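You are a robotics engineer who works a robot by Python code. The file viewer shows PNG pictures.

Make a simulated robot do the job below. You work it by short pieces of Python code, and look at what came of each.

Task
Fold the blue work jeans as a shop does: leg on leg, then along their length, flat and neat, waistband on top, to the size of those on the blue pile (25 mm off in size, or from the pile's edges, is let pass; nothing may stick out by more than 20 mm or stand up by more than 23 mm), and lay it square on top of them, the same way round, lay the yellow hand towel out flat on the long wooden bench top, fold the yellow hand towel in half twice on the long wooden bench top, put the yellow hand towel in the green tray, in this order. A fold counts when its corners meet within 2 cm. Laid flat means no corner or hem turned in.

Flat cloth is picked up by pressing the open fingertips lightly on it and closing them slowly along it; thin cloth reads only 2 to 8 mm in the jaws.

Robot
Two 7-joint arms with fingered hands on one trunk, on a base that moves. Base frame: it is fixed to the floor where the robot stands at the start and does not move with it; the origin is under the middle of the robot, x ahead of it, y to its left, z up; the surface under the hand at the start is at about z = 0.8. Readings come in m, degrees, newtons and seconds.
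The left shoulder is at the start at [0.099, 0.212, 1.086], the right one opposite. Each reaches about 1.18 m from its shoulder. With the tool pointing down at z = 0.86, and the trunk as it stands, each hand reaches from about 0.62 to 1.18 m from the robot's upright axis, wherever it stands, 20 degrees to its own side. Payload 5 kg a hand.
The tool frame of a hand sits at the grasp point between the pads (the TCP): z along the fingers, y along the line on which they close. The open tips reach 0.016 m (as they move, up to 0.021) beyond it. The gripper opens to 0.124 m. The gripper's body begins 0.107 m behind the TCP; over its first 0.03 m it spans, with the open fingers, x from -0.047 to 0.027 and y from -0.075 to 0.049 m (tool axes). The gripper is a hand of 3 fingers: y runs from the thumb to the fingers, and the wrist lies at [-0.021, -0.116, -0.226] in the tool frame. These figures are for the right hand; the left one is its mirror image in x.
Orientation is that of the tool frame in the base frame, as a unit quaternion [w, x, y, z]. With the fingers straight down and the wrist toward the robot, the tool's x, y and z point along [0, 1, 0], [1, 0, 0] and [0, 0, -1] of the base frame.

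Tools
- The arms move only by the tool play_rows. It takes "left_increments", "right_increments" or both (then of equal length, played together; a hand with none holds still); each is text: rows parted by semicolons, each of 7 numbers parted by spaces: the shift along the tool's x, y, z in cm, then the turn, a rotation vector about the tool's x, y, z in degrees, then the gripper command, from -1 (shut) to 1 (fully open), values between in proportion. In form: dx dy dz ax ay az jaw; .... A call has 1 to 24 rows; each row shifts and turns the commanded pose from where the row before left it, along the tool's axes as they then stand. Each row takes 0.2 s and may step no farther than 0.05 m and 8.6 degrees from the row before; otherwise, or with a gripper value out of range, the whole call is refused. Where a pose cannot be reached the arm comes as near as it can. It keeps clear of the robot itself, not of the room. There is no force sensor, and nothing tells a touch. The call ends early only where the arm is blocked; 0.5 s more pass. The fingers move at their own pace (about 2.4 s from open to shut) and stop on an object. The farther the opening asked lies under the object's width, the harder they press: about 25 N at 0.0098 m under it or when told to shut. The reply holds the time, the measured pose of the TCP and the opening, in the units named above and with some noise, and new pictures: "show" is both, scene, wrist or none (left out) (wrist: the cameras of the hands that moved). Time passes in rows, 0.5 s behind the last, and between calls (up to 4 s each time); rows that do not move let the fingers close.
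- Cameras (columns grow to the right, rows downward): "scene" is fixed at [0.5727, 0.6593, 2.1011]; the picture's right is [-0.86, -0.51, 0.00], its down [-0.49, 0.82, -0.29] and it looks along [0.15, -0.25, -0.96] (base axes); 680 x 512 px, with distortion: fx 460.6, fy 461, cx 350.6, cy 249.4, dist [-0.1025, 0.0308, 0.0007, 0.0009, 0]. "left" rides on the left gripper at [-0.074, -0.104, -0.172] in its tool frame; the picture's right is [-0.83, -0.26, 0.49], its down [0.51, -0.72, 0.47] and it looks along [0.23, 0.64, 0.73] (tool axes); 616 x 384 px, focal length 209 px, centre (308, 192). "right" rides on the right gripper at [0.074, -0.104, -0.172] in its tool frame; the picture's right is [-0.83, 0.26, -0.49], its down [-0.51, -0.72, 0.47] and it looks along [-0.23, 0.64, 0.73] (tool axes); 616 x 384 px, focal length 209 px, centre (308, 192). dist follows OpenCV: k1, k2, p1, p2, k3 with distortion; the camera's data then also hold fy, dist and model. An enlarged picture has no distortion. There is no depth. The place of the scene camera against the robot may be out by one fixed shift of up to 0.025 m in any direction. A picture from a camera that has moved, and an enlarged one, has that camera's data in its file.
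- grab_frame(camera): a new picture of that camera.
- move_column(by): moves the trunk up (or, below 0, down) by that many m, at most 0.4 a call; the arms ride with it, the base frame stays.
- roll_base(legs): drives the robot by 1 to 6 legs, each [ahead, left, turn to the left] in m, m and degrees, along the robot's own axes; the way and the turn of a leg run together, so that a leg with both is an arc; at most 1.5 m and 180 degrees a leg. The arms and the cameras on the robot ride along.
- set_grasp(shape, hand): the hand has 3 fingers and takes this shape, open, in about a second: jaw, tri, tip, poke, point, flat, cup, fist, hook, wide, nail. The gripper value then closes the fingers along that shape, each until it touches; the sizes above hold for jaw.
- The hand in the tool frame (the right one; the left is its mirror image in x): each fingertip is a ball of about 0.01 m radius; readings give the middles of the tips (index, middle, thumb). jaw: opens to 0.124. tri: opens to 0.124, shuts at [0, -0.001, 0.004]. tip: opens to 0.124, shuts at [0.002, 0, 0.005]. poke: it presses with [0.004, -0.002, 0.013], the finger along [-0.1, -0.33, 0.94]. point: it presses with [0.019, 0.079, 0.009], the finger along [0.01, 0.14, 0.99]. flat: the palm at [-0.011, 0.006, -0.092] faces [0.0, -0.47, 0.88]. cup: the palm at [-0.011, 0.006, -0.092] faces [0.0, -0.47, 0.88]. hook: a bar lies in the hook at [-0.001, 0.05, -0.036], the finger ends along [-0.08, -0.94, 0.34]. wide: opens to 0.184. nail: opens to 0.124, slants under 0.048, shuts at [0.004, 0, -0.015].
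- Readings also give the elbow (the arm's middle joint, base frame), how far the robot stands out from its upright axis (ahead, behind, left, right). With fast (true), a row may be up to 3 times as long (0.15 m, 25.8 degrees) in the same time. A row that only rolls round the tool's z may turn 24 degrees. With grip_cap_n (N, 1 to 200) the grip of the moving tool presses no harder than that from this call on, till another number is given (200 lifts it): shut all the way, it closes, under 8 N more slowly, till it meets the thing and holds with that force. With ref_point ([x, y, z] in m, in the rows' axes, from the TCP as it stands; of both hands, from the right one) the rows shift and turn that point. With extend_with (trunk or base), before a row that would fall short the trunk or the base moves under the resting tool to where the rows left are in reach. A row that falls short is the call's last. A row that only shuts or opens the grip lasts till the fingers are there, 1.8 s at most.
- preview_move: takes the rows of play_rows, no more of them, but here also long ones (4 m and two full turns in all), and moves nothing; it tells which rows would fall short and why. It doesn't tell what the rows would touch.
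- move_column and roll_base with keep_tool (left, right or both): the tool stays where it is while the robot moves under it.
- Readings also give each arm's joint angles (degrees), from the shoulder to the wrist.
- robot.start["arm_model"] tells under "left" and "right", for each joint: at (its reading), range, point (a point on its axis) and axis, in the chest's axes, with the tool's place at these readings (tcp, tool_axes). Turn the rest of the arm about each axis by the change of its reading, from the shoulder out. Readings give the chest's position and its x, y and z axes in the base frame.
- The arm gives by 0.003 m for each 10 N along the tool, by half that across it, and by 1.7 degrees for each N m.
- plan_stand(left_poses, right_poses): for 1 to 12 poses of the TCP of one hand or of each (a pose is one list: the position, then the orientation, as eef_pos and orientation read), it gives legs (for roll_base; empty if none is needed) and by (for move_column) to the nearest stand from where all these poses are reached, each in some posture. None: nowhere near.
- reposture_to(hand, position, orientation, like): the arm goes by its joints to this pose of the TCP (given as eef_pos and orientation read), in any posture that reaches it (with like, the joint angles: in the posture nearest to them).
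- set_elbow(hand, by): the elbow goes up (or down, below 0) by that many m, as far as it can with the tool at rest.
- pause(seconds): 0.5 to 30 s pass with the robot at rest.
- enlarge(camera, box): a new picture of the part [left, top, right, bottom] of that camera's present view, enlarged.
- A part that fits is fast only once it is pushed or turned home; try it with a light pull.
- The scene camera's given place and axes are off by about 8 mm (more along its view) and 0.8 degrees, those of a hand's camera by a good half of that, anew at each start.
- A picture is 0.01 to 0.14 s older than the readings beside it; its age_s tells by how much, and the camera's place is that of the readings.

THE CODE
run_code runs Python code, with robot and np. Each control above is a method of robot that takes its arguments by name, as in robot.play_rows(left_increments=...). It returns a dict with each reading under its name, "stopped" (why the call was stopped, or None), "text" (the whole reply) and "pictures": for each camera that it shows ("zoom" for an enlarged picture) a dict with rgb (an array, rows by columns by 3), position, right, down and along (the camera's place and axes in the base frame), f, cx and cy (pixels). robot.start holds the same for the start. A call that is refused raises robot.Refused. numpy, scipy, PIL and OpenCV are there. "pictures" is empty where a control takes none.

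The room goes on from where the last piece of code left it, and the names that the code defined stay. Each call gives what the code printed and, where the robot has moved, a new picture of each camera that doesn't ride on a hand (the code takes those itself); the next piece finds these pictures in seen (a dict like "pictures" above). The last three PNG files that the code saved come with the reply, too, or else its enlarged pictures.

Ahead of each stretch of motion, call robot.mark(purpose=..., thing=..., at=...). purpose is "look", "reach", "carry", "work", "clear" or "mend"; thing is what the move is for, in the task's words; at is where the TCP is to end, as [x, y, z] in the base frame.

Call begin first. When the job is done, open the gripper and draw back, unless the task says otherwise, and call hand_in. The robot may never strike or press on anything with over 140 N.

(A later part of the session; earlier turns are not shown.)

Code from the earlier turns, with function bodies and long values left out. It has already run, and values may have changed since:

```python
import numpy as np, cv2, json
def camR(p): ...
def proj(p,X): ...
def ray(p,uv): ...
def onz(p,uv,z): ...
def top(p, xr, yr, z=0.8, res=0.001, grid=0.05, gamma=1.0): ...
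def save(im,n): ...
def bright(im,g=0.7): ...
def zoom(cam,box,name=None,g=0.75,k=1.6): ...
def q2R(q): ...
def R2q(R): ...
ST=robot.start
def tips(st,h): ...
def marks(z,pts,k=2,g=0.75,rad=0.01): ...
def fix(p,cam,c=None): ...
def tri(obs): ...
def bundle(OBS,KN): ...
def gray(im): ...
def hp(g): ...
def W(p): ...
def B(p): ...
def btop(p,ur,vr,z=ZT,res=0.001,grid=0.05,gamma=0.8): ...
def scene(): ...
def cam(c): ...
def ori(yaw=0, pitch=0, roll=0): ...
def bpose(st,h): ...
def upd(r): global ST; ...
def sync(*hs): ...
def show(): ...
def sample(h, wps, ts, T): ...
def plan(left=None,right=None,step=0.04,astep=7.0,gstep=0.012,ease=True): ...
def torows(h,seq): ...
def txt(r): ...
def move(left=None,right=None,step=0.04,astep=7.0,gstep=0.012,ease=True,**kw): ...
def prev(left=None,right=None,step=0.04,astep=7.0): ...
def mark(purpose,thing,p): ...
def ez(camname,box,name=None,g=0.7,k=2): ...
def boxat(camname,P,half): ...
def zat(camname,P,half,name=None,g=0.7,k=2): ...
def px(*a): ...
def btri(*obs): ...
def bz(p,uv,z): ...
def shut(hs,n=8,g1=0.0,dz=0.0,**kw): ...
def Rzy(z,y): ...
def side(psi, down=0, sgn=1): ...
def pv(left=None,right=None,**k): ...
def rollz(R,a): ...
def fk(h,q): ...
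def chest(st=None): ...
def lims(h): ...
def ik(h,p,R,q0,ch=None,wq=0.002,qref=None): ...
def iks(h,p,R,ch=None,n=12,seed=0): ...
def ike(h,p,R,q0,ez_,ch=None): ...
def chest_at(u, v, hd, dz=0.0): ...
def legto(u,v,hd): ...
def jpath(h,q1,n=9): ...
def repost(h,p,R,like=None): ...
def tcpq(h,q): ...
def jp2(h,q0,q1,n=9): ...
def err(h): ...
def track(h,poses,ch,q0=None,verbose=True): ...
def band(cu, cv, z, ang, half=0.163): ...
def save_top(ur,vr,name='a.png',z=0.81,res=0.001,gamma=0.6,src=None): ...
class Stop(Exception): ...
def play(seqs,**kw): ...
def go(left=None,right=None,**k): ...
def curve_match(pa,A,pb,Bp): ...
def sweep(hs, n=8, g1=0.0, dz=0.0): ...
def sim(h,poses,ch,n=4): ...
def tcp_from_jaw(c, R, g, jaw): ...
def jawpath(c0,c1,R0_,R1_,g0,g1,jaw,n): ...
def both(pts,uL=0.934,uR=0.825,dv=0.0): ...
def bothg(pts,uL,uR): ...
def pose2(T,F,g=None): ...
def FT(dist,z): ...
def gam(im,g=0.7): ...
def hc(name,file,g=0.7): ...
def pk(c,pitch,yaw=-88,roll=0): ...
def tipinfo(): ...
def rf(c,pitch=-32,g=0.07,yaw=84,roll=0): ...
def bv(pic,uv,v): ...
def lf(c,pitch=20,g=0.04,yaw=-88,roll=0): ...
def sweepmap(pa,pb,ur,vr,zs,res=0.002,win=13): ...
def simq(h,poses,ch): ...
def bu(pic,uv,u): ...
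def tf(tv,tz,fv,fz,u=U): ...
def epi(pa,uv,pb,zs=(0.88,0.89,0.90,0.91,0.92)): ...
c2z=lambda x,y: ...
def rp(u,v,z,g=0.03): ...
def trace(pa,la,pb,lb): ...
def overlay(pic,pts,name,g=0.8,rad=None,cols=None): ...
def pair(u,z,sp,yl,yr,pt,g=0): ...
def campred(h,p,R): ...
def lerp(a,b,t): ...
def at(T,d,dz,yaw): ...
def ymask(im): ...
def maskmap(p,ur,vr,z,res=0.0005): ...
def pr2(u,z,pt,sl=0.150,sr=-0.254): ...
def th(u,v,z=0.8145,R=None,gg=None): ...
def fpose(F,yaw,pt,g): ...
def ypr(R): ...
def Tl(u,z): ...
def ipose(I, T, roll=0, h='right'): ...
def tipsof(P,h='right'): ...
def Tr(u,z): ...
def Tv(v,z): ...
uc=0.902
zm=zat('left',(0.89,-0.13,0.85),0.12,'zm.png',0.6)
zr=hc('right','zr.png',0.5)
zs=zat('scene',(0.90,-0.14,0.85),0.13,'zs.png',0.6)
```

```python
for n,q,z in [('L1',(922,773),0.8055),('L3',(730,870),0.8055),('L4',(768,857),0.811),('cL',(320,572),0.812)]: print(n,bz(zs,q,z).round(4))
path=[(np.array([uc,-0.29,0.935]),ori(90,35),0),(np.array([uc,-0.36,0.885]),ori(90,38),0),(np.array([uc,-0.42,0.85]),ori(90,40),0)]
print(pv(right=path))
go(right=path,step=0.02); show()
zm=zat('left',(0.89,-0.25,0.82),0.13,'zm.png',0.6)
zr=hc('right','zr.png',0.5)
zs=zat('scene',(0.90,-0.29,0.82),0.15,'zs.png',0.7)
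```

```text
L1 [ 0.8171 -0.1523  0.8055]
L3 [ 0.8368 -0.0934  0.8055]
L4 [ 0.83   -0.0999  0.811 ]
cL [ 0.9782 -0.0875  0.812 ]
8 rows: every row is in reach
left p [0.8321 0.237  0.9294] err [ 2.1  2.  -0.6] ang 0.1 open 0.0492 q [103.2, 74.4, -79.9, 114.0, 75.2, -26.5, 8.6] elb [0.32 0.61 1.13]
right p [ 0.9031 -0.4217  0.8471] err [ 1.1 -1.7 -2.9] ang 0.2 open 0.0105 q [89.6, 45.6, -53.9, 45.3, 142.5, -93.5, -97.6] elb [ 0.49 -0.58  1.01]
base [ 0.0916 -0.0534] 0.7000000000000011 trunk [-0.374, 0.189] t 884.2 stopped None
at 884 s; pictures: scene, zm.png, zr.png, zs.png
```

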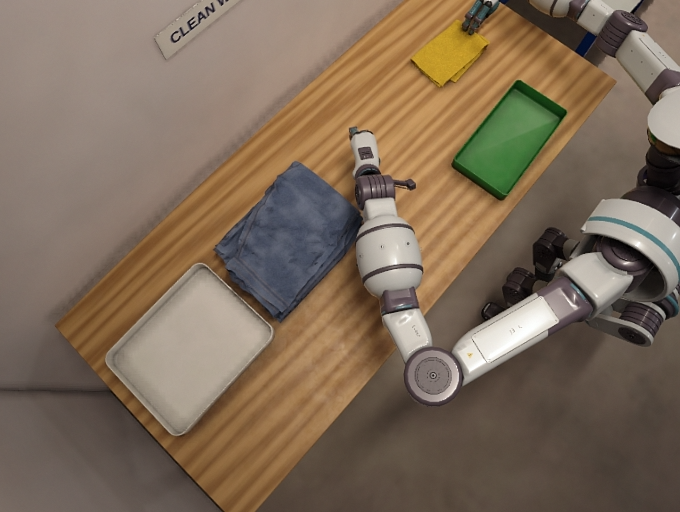

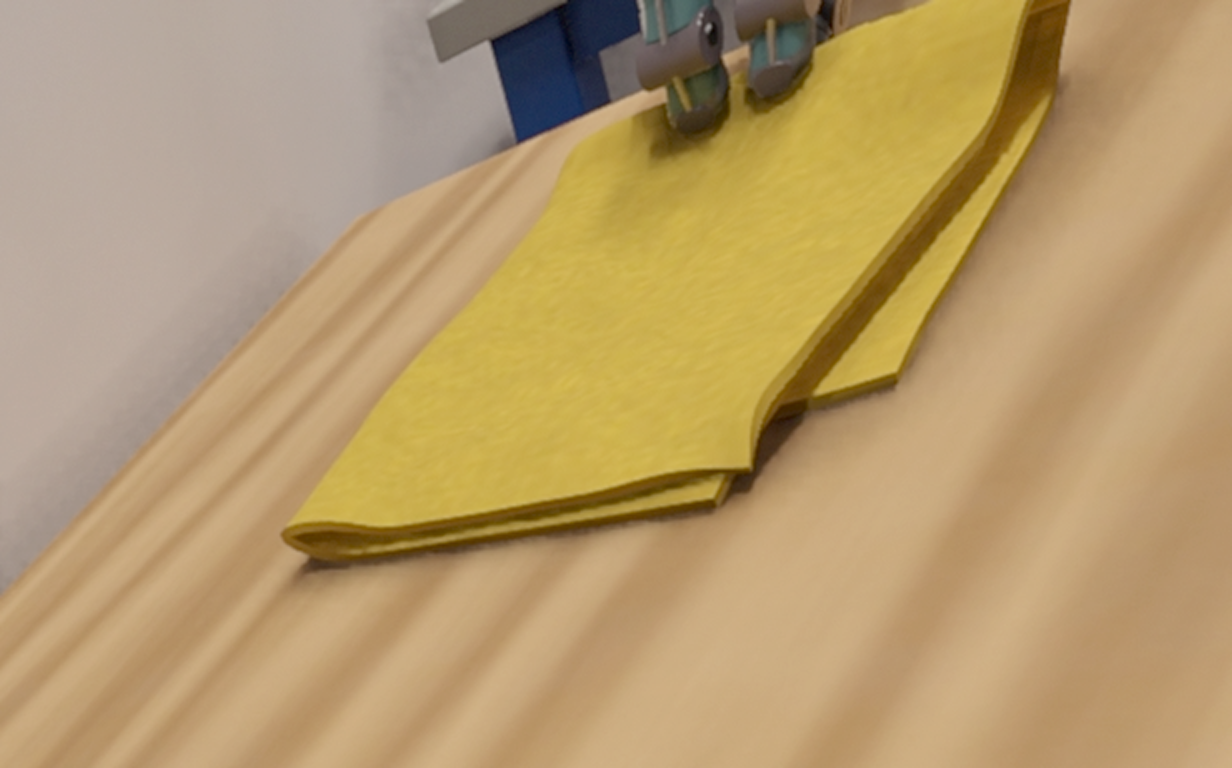

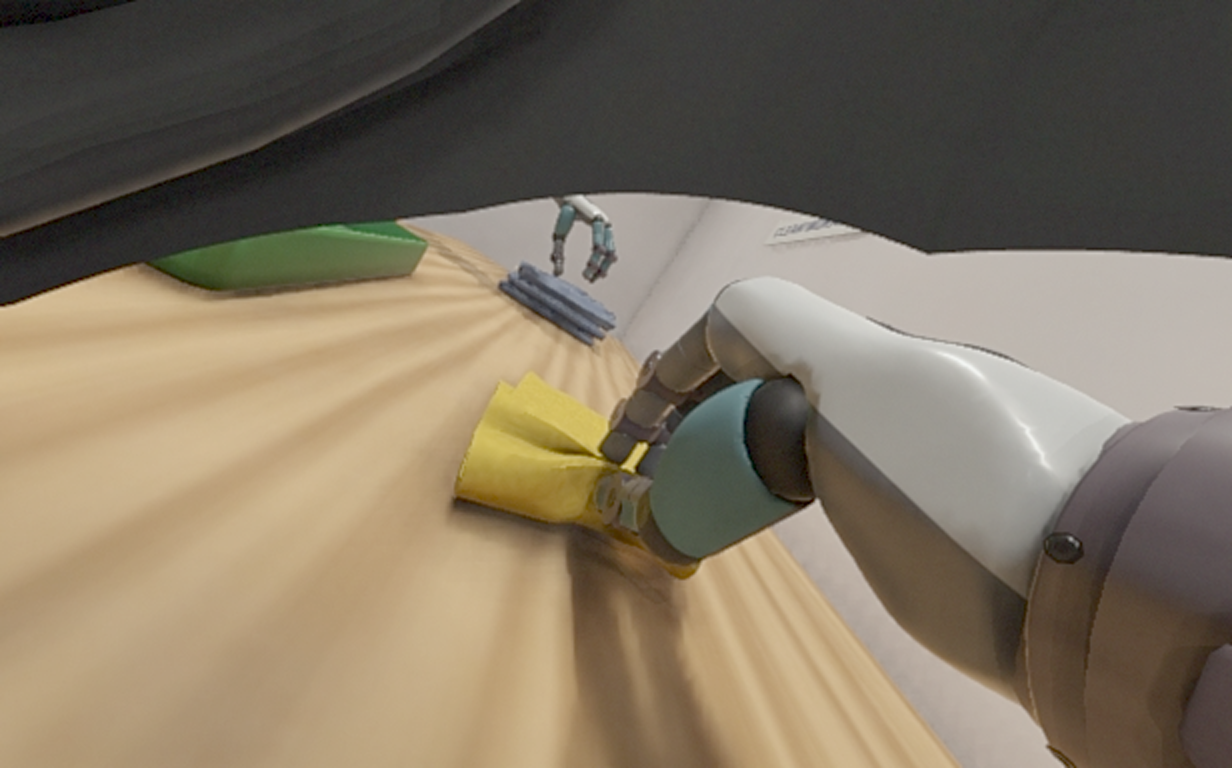

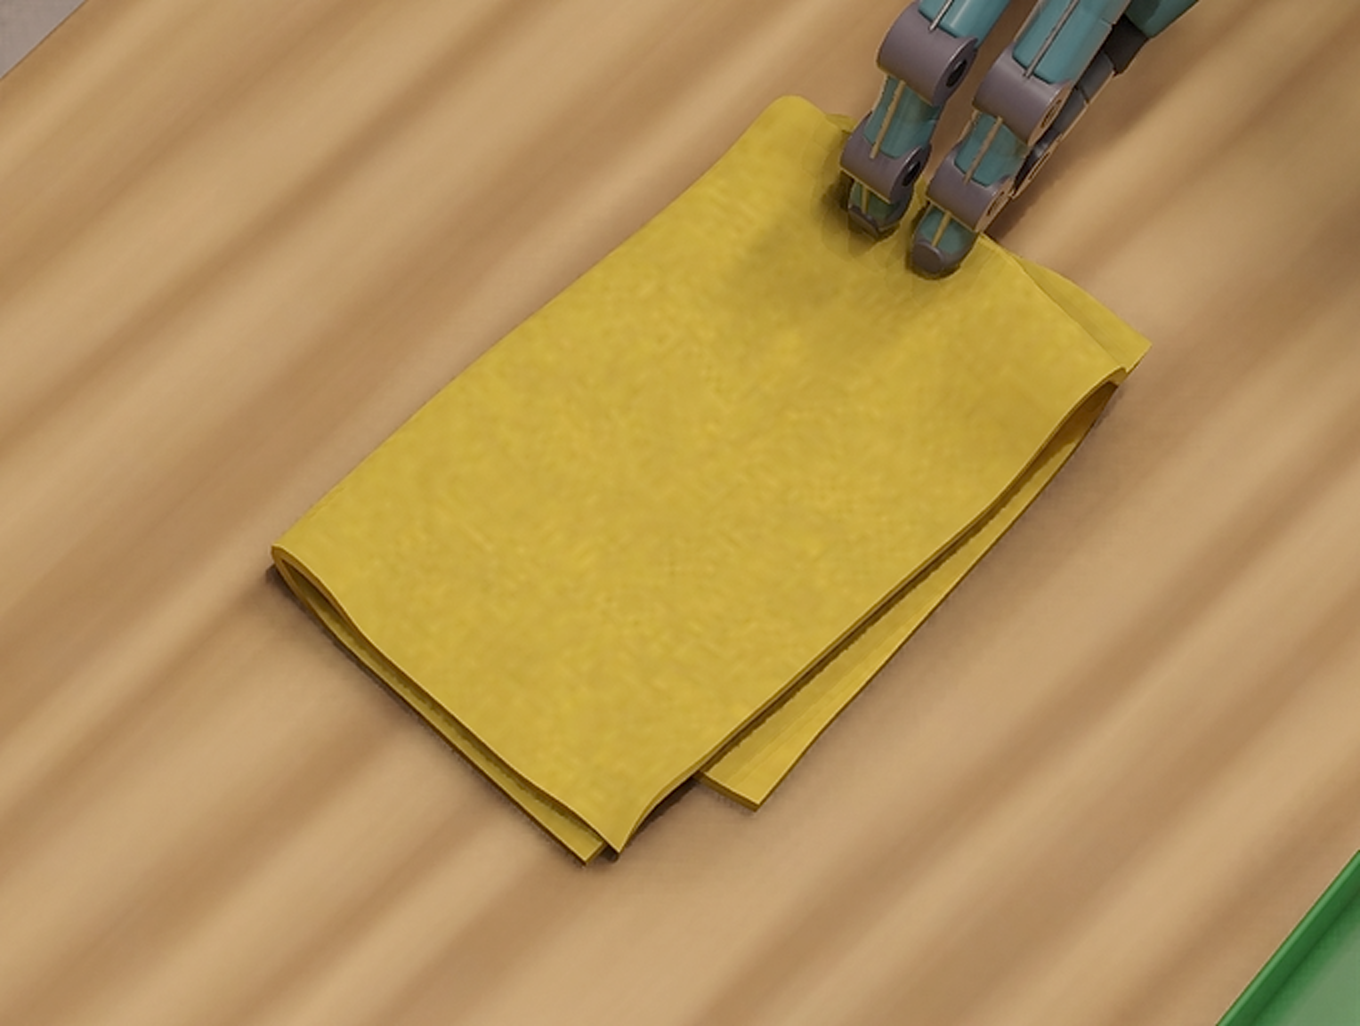

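```python
for n,q,z in [('L1',(758,803),0.8055),('L3',(587,857),0.8055),('L4',(618,850),0.812),('cL',(273,547),0.815),('far top',(790,97),0.85),('apex',(1150,347),0.86)]: print(n,bz(zs,q,z).round(4))
save(btop(zs,(0.78,1.03),(-0.50,-0.15),z=0.81,res=0.0004,gamma=0.9),'top.png')
z1=ez('right',[215,175,375,300],'z1.png',0.5)
z2=zat('left',(0.84,-0.38,0.83),0.07,'z2.png',0.5)
```

```text
L1 [ 0.8227 -0.2386  0.8055]
L3 [ 0.8501 -0.1872  0.8055]
L4 [ 0.8425 -0.191   0.812 ]
cL [ 0.9925 -0.2043  0.815 ]
far top [ 0.9647 -0.4213  0.85  ]
apex [ 0.8185 -0.4106  0.86  ]
at 884 s; pictures: top.png, z1.png, z2.png
```

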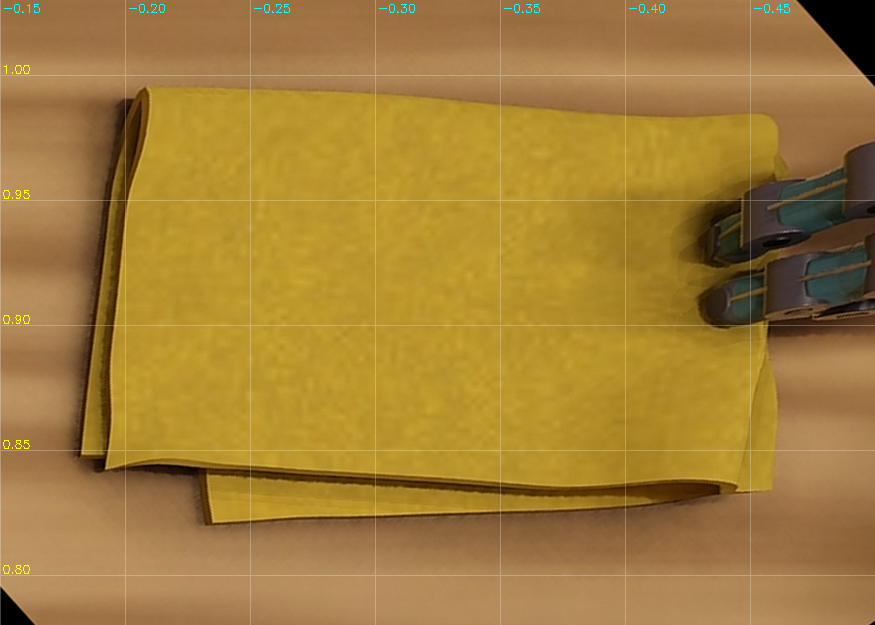

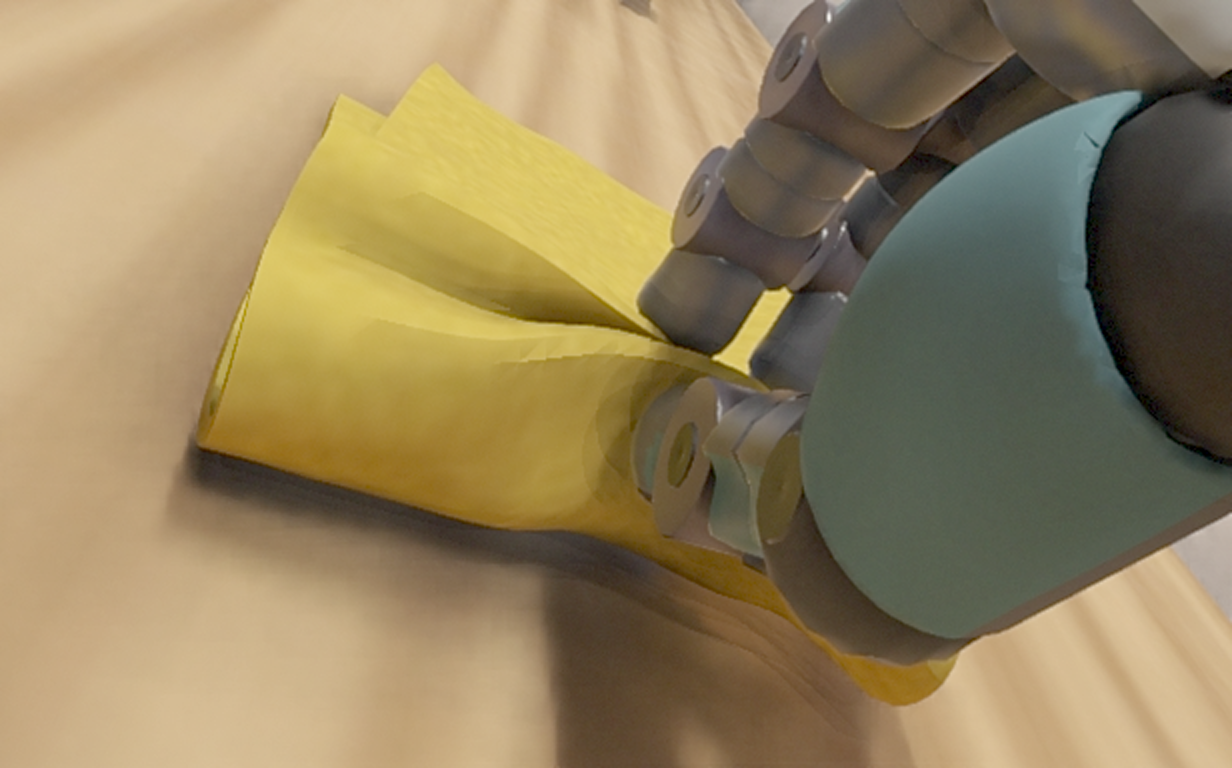

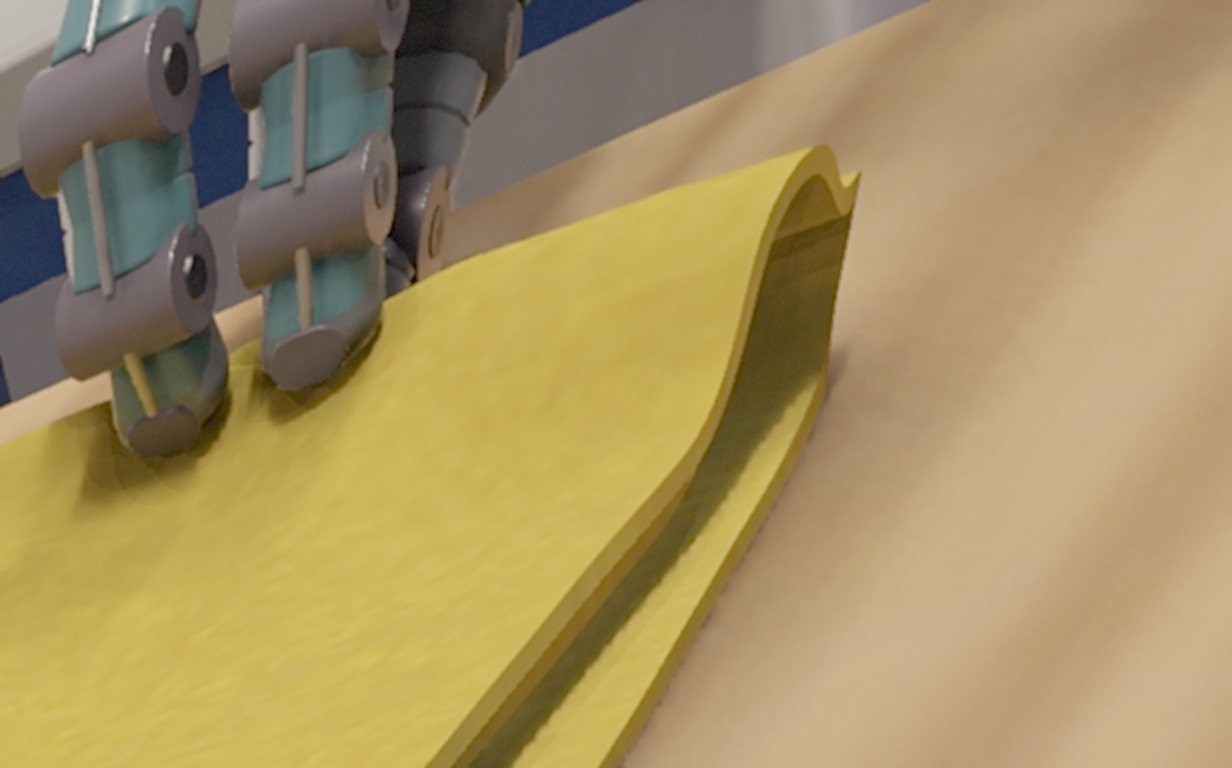

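```python
print('apex2',btri((z2,(858,173)),(zs,(1150,347))))
print('ridge1',btri((z2,(822,148)),(zs,(1118,368))),btri((z2,(822,148)),(z1,(340,95))))
print('L4 hem'); trace(z2,[(785,195),(755,260),(730,360),(695,450),(620,525),(520,650),(435,760)],zs,[(1118,368),(1085,395),(1045,445),(995,497),(940,545),(850,628),(760,710),(660,793)])
print('L1 on table',[bz(z2,q,0.8055).round(3) for q in [(826,372),(800,440),(740,530),(670,650),(600,765)]])
print('L1 belly',[bz(z1,q,0.81).round(3) for q in [(198,445),(350,485),(500,525),(600,538),(750,605),(900,705)]])
print(B(z1['position']),[B(t).round(4) for t in tips(ST,'right')])
```

```text
apex2 (array([ 0.8244, -0.4351,  0.8338]), [array([-17.,   6.]), array([6., 3.])])
ridge1 (array([ 0.8224, -0.4086,  0.8482]), [array([-19.,   7.]), array([7., 4.])]) (array([ 0.8205, -0.3994,  0.8518]), [array([-23.,   3.]), array([-18.,  -3.])])
L4 hem
(785, 195) [ 0.8268 -0.4151  0.841 ] 3.0 [1118.  368.]
(755, 260) [ 0.8305 -0.4126  0.8329] 0.0 [1097.  385.]
(730, 360) [ 0.8356 -0.4151  0.8165] 0.0 [1074.  409.]
(695, 450) [ 0.8358 -0.3939  0.8103] 0.0 [1027.  464.]
(620, 525) [ 0.835  -0.3521  0.8169] 0.0 [956. 531.]
(520, 650) [ 0.8371 -0.3097  0.8173] 0.0 [869. 610.]
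(435, 760) [ 0.839  -0.276   0.8167] 1.0 [799. 675.]
L1 on table [array([ 0.825, -0.423,  0.806]), array([ 0.822, -0.394,  0.806]), array([ 0.823, -0.362,  0.806]), array([ 0.821, -0.319,  0.806]), array([ 0.821, -0.282,  0.806])]
L1 belly [array([ 0.832, -0.441,  0.81 ]), array([ 0.855, -0.433,  0.81 ]), array([ 0.881, -0.424,  0.81 ]), array([ 0.901, -0.413,  0.81 ]), array([ 0.934, -0.41 ,  0.81 ]), array([ 0.966, -0.418,  0.81 ])]
[ 0.8244 -0.6139  0.9174] [array([ 0.8936, -0.407 ,  0.8526]), array([ 0.9183, -0.407 ,  0.853 ]), array([ 0.901 , -0.4281,  0.8389])]
at 884 s; pictures: none, as the robot has not moved
```

```python
for P_ in [(np.array([0.86,-0.10,0.865]),ori(-60,35)),(np.array([0.84,-0.14,0.85]),ori(-50,35)),(np.array([0.88,-0.10,0.85]),ori(-75,38))]:
    pos,f=campred('left',*P_); print(pos.round(3),f([0.823,-0.239,0.805]),f([0.85,-0.19,0.81]),f([0.99,-0.21,0.81]))
    print(simq('left',[P_],chest())[0])
z5=zat('left',(0.85,-0.22,0.808),0.045,'z5.png',0.45)
z6=zat('scene',(0.85,-0.22,0.808),0.05,'z6.png',0.6)
```

```text
[0.704 0.022 0.946] [393. 197.] [365. 220.] [302. 228.]
   l [ 0.86 -0.1   0.86] [ 132.   35. -129.  103.  103.   16.  -10.] e 0.000 m 17 elb [0.57 0.42 1.23] wr [0.77 0.1  0.98]

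[ 0.665 -0.047  0.931] [378. 208.] [342. 232.] [291. 227.]
   l [ 0.84 -0.14  0.85] [ 131.   30. -130.  109.  -35.  -29.  133.] e 0.000 m 16 elb [0.59 0.38 1.23] wr [0.71 0.05 0.97]

[0.76  0.062 0.922] [380. 192.] [359. 213.] [288. 237.]
   l [ 0.88 -0.1   0.85] [ 79.  33. -53.  89. 110. -41. -58.] e 0.000 m 53 elb [0.49 0.4  0.91] wr [0.84 0.13 0.96]
at 884 s; pictures: z5.png, z6.png
```

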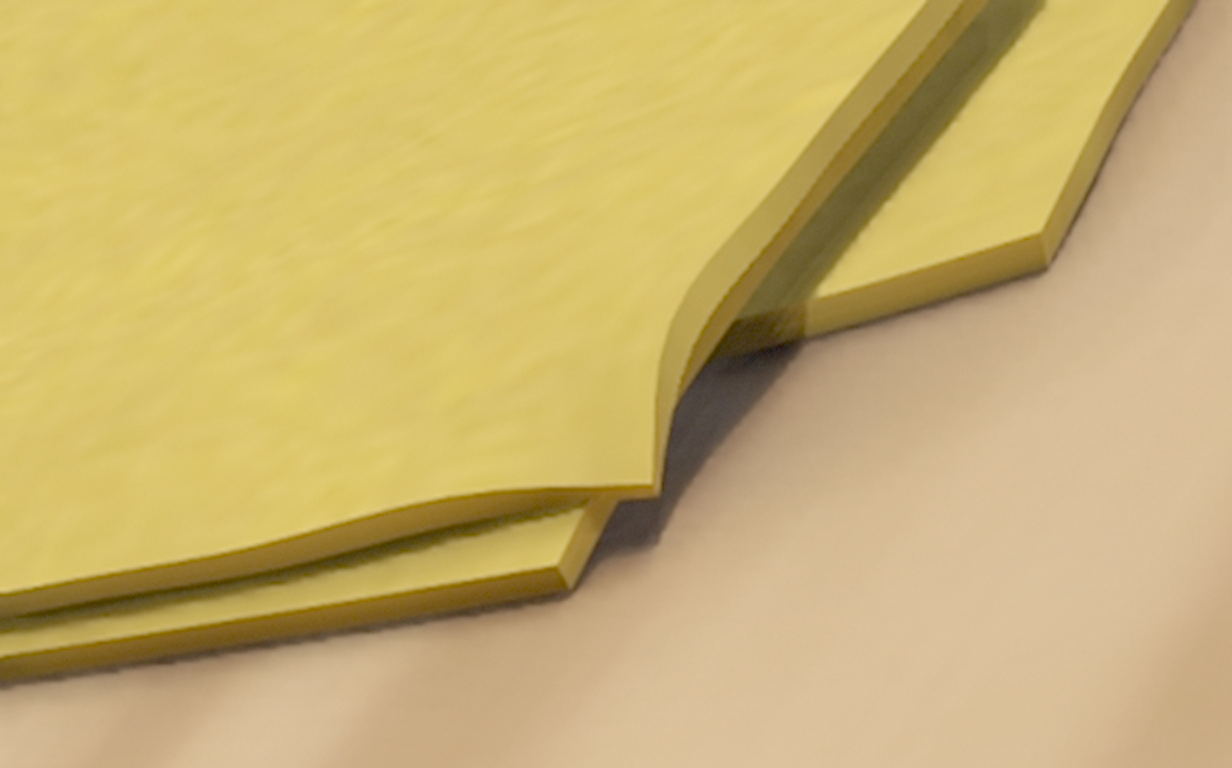

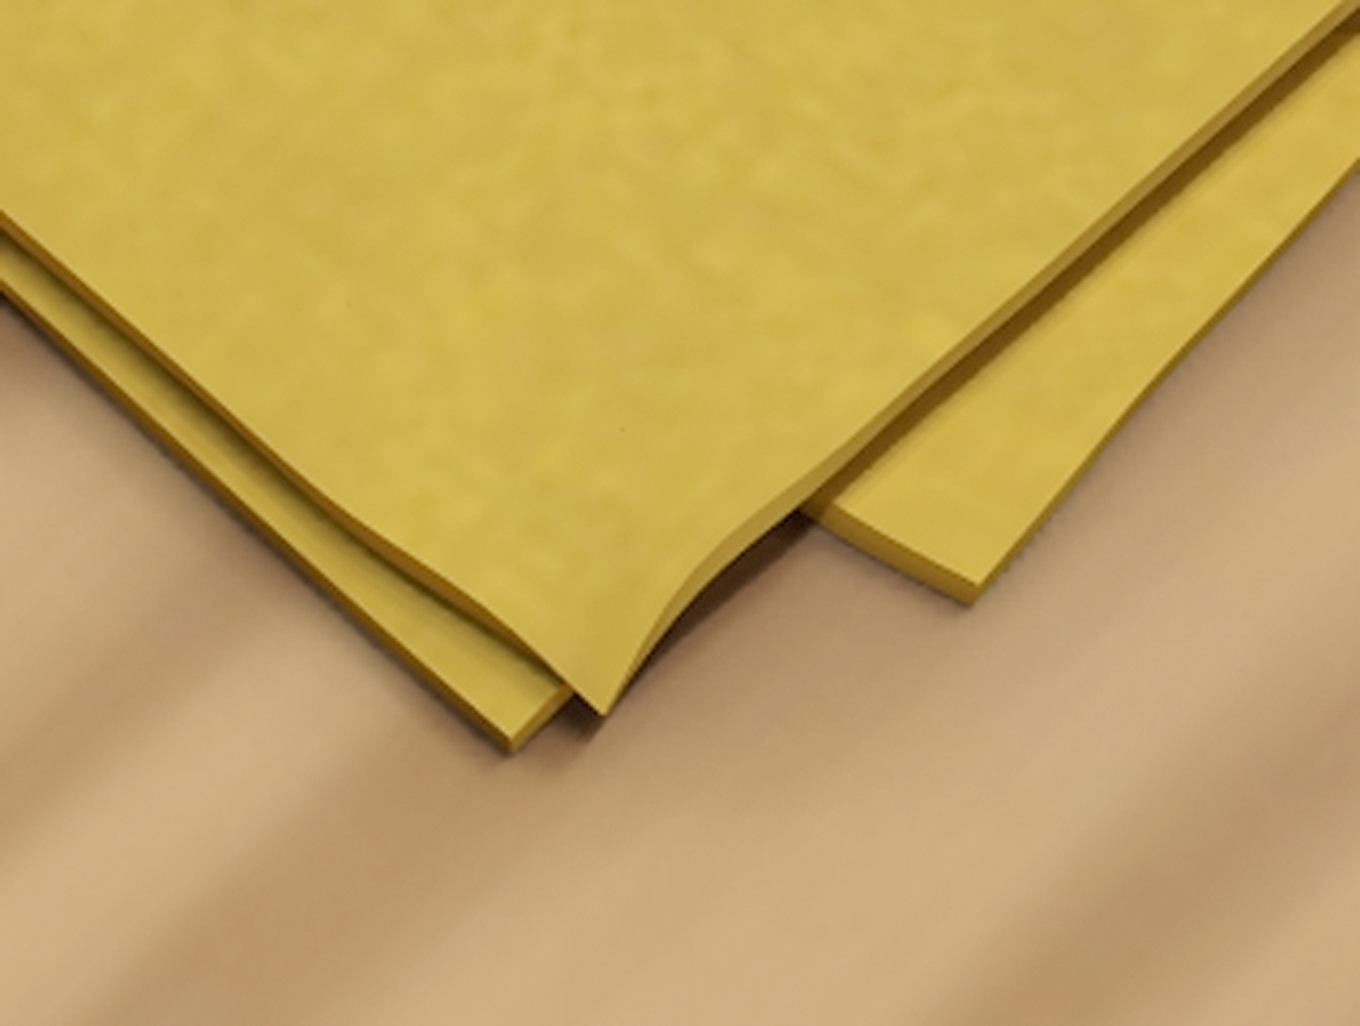

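```python
sa=zat('scene',(0.91,-0.26,0.815),0.09,'sa.png',0.8)
sb=zat('left',(0.92,-0.25,0.815),0.075,'sb.png',0.7)
```

```text
at 884 s; pictures: sa.png, sb.png
```

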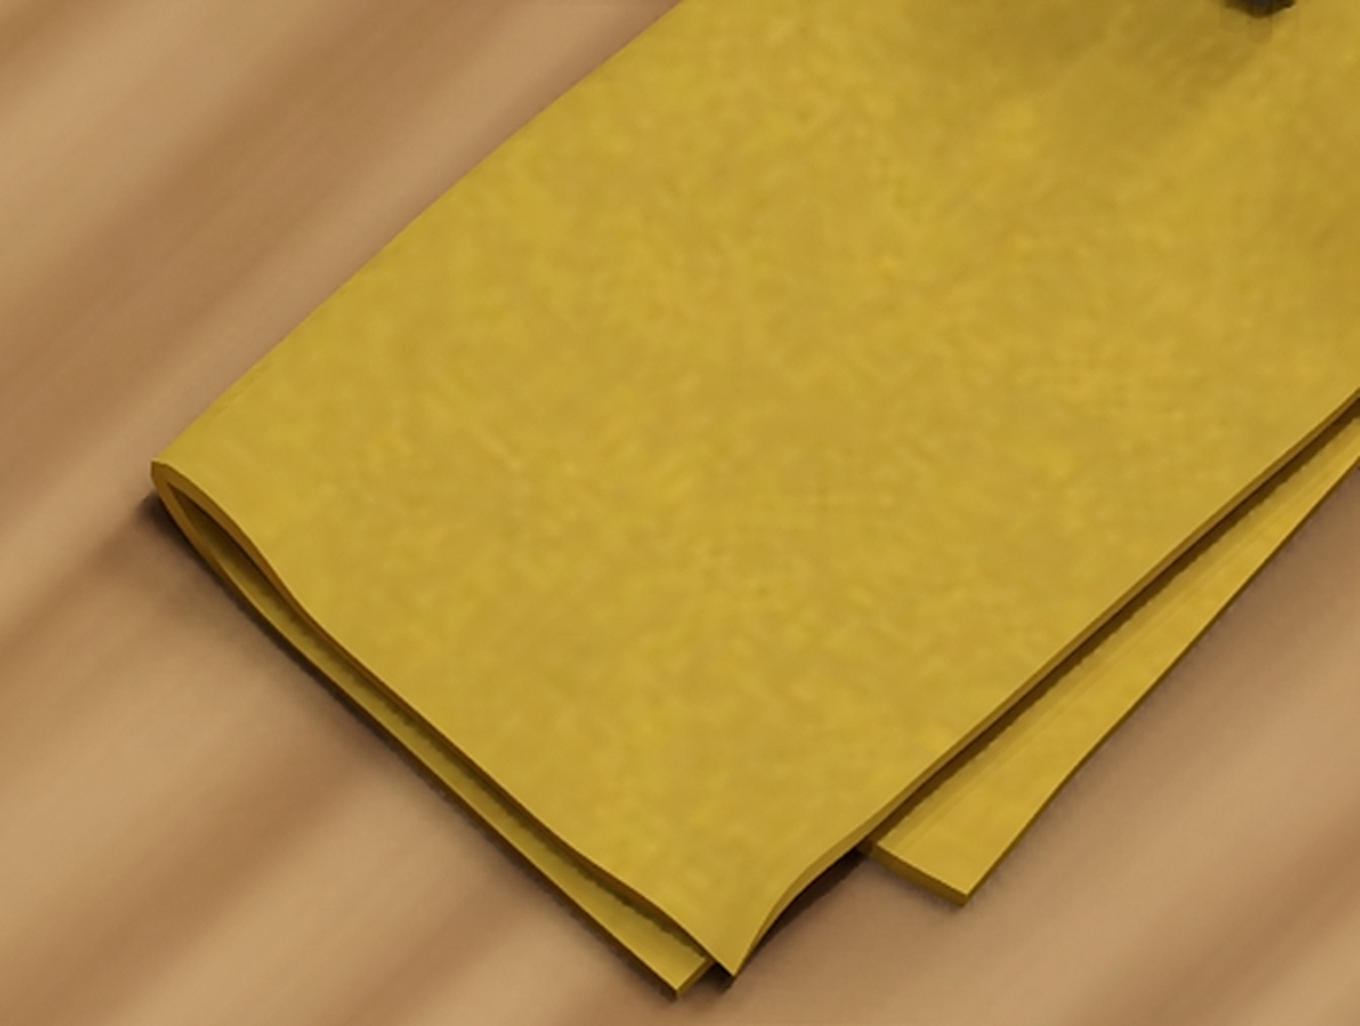

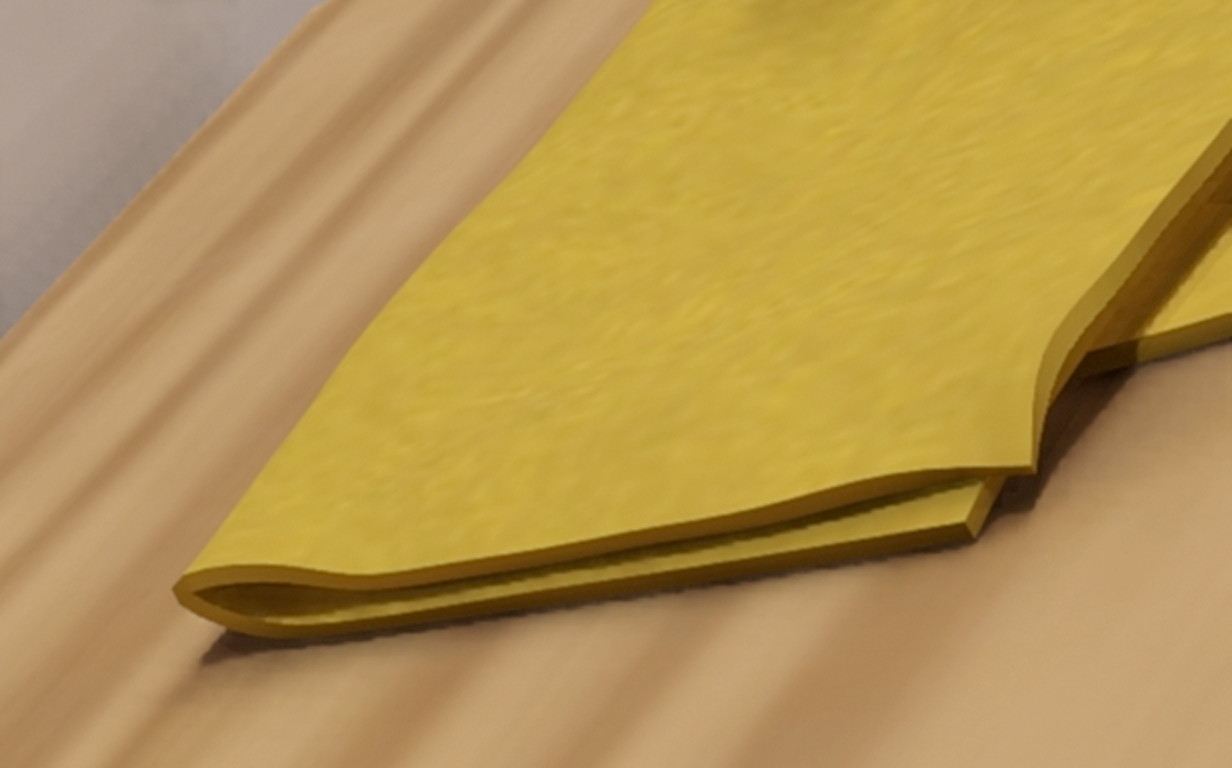

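```python
zsr=np.arange(0.80,0.845,0.0007)
us,vs,Z,Sx=sweepmap(sa,sb,(0.84,0.99),(-0.34,-0.19),zsr,res=0.001,win=15)
np.set_printoptions(linewidth=200)
print('v   ',vs[::10].round(3))
for i in range(5,len(us),12): print(us[i].round(3),np.where(Sx[i,::10]>0.35,((Z[i,::10]-0.801)*1000).round(),-9).astype(int))
print(np.median(Sx))
print('far edge'); trace(sb,[(190,575),(250,495),(310,410),(380,315),(440,245),(520,165),(600,60)],sa,[(152,463),(230,385),(330,295),(420,213),(520,135),(600,62),(680,0)])
print('ends',btri((sb,(966,524)),(sa,(678,988))),btri((sb,(1032,466)),(sa,(735,975))),btri((sb,(176,588)),(sa,(152,468))))
```

```text
v    [-0.19 -0.2  -0.21 -0.22 -0.23 -0.24 -0.25 -0.26 -0.27 -0.28 -0.29 -0.3  -0.31 -0.32 -0.33 -0.34]
0.985 [ 0  0 -1 22 21 21 21 22 22 28 28 28 28  7 -9 -9]
0.973 [24 24 24 23 21 -9 -9 22 25 28 28 28 28 -9 -9 -9]
0.961 [24 24 24 22 17 43 -9 -9 10 10 -9 -9 -9  3  3 -9]
0.949 [ 2 23 22 18 -9 -9 -9 -9  3 10 -9 -9 -9  3  3 -9]
0.937 [15 15 15 14 -9 -9 -9 -9 -9 -9 -9 -9 -9  4 -9  1]
0.925 [14 14 14 13 -9 -9 -9 -9 -9 -9 -9 -9 -9 -9 -9  3]
0.913 [14 14 14 13 -9 -9 -9 -9 -9 -9 -9 -9 27 -9 -9 -9]
0.901 [14 14 14 12 -9 -9 -9 -9  1 -9 -9 -9 -9 -9 -9 -9]
0.889 [14 14 14 12 -9 -9 -9 27 -9 -9 -9 -9 -9 -9 -9 -9]
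0.877 [14 14 13 12 -9 -9 -9 -9 -9 10 -9 -9 -9 -9 -9 -9]
0.865 [14 14 13 13  8  9 10 10 10  8  3 -1 -9 -9 -9 21]
0.853 [13 15 15 13 18 17 17 16 15  9  1 -1  8 -9 -9 -9]
0.841 [15 15 14 13 19 18 17 17 15  8  1  0  9 -9 -9 -9]
0.36848482
far edge
(190, 575) [ 0.9931 -0.2178  0.8146] 1.0 [197. 418.]
(250, 495) [ 0.9918 -0.2445  0.8168] 2.8 [294. 327.]
(310, 410) [ 0.9886 -0.268   0.8215] 1.0 [388. 242.]
(380, 315) [ 0.9837 -0.2939  0.827 ] 2.4 [499. 152.]
(440, 245) [ 0.9823 -0.3207  0.8277] 1.0 [594.  67.]
(520, 165) [ 0.9766 -0.3427  0.8305] 26.6 [680.   0.]
(600, 60) [ 0.9603 -0.3303  0.8492] 132.1 [680.   0.]
ends (array([ 0.8477, -0.1867,  0.8054]), [array([-15.,   5.]), array([10.,  3.])]) (array([ 0.8401, -0.1927,  0.81  ]), [array([-16.,   5.]), array([10.,  3.])]) (array([ 0.9883, -0.2014,  0.8195]), [array([-11.,   7.]), array([12., -1.])])
at 884 s; pictures: none, as the robot has not moved
```

```python
Rl=ori(-25,28); gl=0.06
Tpin=np.array([0.830,-0.248,0.8145])
Ppin=(tcp_from_jaw(Tpin,Rl,gl,'t'),Rl,gl); print(Ppin[0],tipsof(Ppin,'left'))
Pv=(np.array([0.815,-0.19,0.885]),ori(-22,35),gl)
pos,f=campred('left',Pv[0],Pv[1]); print(pos,f([0.823,-0.239,0.805]),f([0.84,-0.40,0.82]))
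print(simq('left',[(Pv[0],Pv[1]),(Ppin[0],Ppin[1])],chest())[0])
print(pv(left=[(np.array([0.82,0.0,0.92]),ori(-30,28),gl),Pv,(Ppin[0]+[0,0,0.02],Rl,gl),Ppin]))
print(pv(right=[(np.array([uc,-0.475,0.836]),ori(90,38),0)]))
```

```text
[ 0.8607 -0.2623  0.8359] [array([ 0.8911, -0.2853,  0.8501]), array([ 0.9016, -0.2637,  0.8503]), array([ 0.8296, -0.2478,  0.8143])]
[ 0.6168 -0.1897  0.9662] [374. 259.] [453. 168.]
   l [ 0.82 -0.19  0.88] [ 130.   19. -123.  118.    2.  -69.  116.] e 0.000 m 23 elb [0.63 0.29 1.23] wr [ 0.62 -0.09  1.  ]
   l [ 0.86 -0.26  0.84] [ 130.    9. -125.  103.   11.  -56.  116.] e 0.000 m 21 elb [0.64 0.21 1.23] wr [ 0.68 -0.16  0.98]

15 rows: every row is in reach
3 rows: every row is in reach
at 884 s; pictures: scene
```

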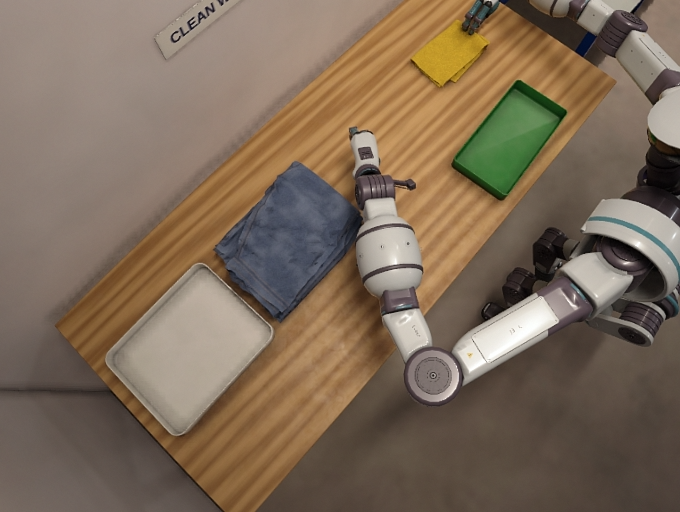

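```python
mark('mend','yellow hand towel',Ppin[0])
go(left=[(np.array([0.82,0.0,0.92]),ori(-30,28),gl)],step=0.04); show()
if ST and B(ST['left elbow'] if 'left elbow' in ST else [0,0,2])[2]>0.99 or True:
    go(left=[Pv],step=0.035); show()
z5=zat('left',(0.85,-0.26,0.81),0.06,'z5.png',0.45)
z6=zat('left',(0.85,-0.37,0.82),0.06,'z6.png',0.45)
```

```text
left p [ 0.8216 -0.0008  0.9205] err [ 1.6 -0.8  0.5] ang 0.2 open 0.0585 q [91.8, 51.8, -71.0, 124.1, 24.0, -47.9, 55.2] elb [0.45 0.52 1.03]
right p [ 0.9028 -0.4213  0.8476] err [ 0.8 -1.3 -2.4] ang 0.3 open 0.0105 q [90.3, 46.0, -55.7, 45.6, 143.8, -93.0, -97.8] elb [ 0.49 -0.58  1.01]
base [ 0.0916 -0.0534] 0.7000000000000011 trunk [-0.374, 0.189] t 886.2 stopped None
left p [ 0.8174 -0.1882  0.8857] err [2.4 1.8 0.7] ang 0.2 open 0.0586 q [84.1, 25.9, -73.4, 117.6, -4.2, -67.4, 66.8] elb [0.53 0.34 0.92]
right p [ 0.9029 -0.4214  0.8475] err [ 0.9 -1.4 -2.5] ang 0.3 open 0.0105 q [90.3, 46.0, -55.7, 45.5, 143.8, -93.0, -97.9] elb [ 0.49 -0.58  1.01]
base [ 0.0916 -0.0534] 0.7000000000000011 trunk [-0.374, 0.189] t 888.1 stopped None
at 888 s; pictures: scene, z5.png, z6.png
```

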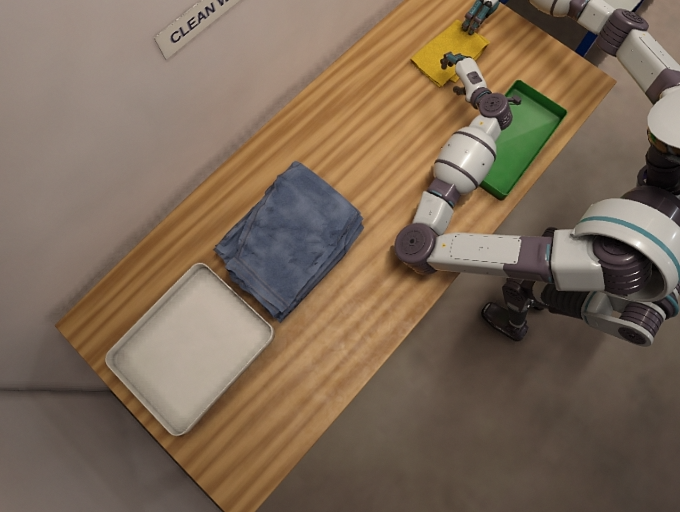

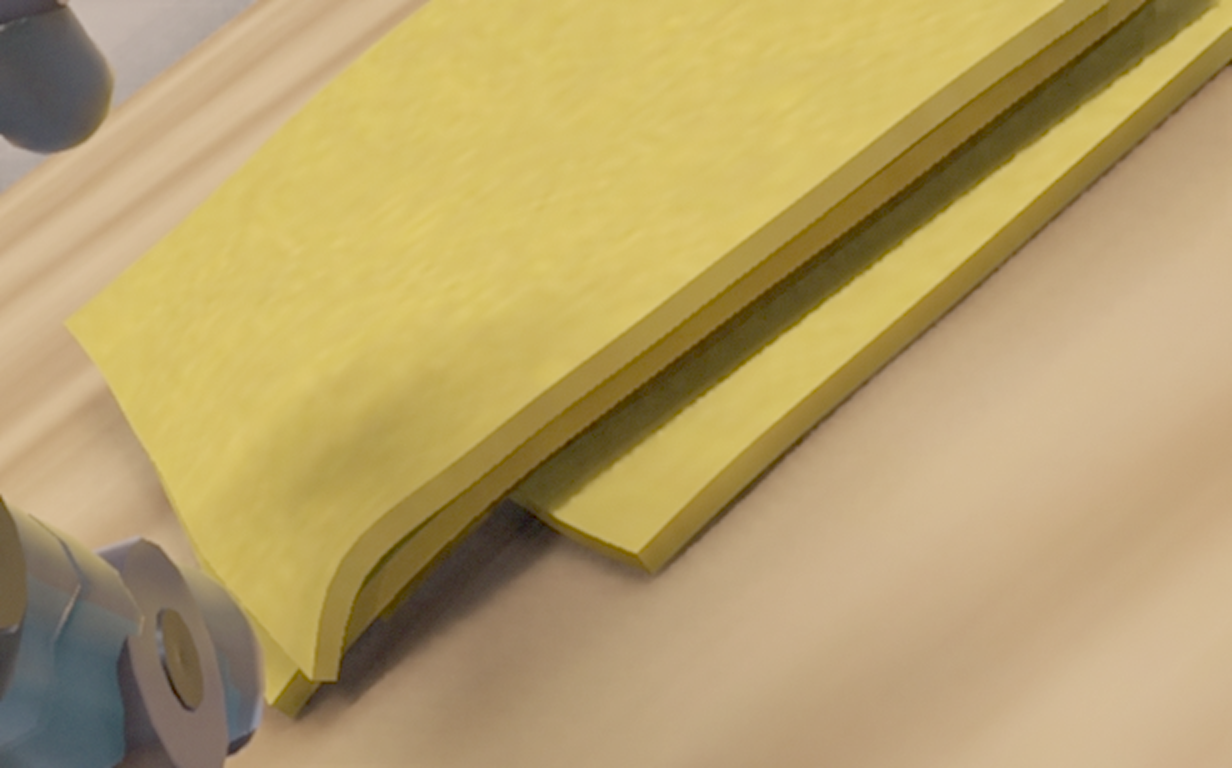

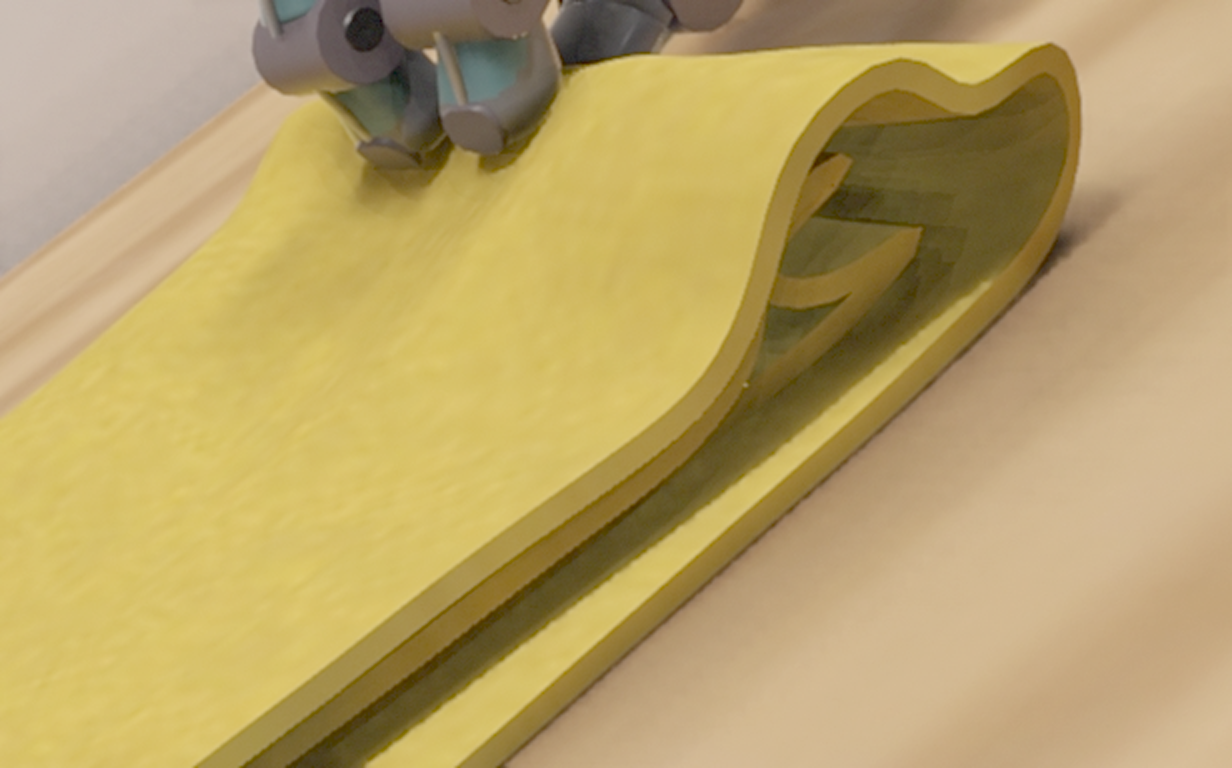

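```python
z7=zat('left',(0.855,-0.21,0.806),0.025,'z7.png',0.35)
for n,q,z in [('L1',(640,555),0.8055),('L3',(272,705),0.8055),('L4',(312,678),0.812),('L2?',(385,617),0.802),('L1 edge in',(510,497),0.8055)]: print(n,bz(z5,q,z).round(4))
print('L3 hem',[bz(z5,q,0.812).round(4) for q in [(560,450),(700,340),(900,190)]])
print('inner fold',[bz(z6,q,0.815).round(4) for q in [(920,230),(845,160),(770,390)]])
z8=zat('left',(0.85,-0.40,0.82),0.035,'z8.png',0.35)
```

```text
L1 [ 0.8233 -0.2405  0.8055]
L3 [ 0.8515 -0.1869  0.8055]
L4 [ 0.8408 -0.1939  0.812 ]
L2? [ 0.8554 -0.2092  0.802 ]
L1 edge in [ 0.8534 -0.2361  0.8055]
L3 hem [array([ 0.8449, -0.2448,  0.812 ]), array([ 0.8436, -0.2725,  0.812 ]), array([ 0.8403, -0.3115,  0.812 ])]
inner fold [array([ 0.8396, -0.4203,  0.815 ]), array([ 0.8693, -0.4438,  0.815 ]), array([ 0.8328, -0.3782,  0.815 ])]
at 888 s; pictures: z7.png, z8.png
```

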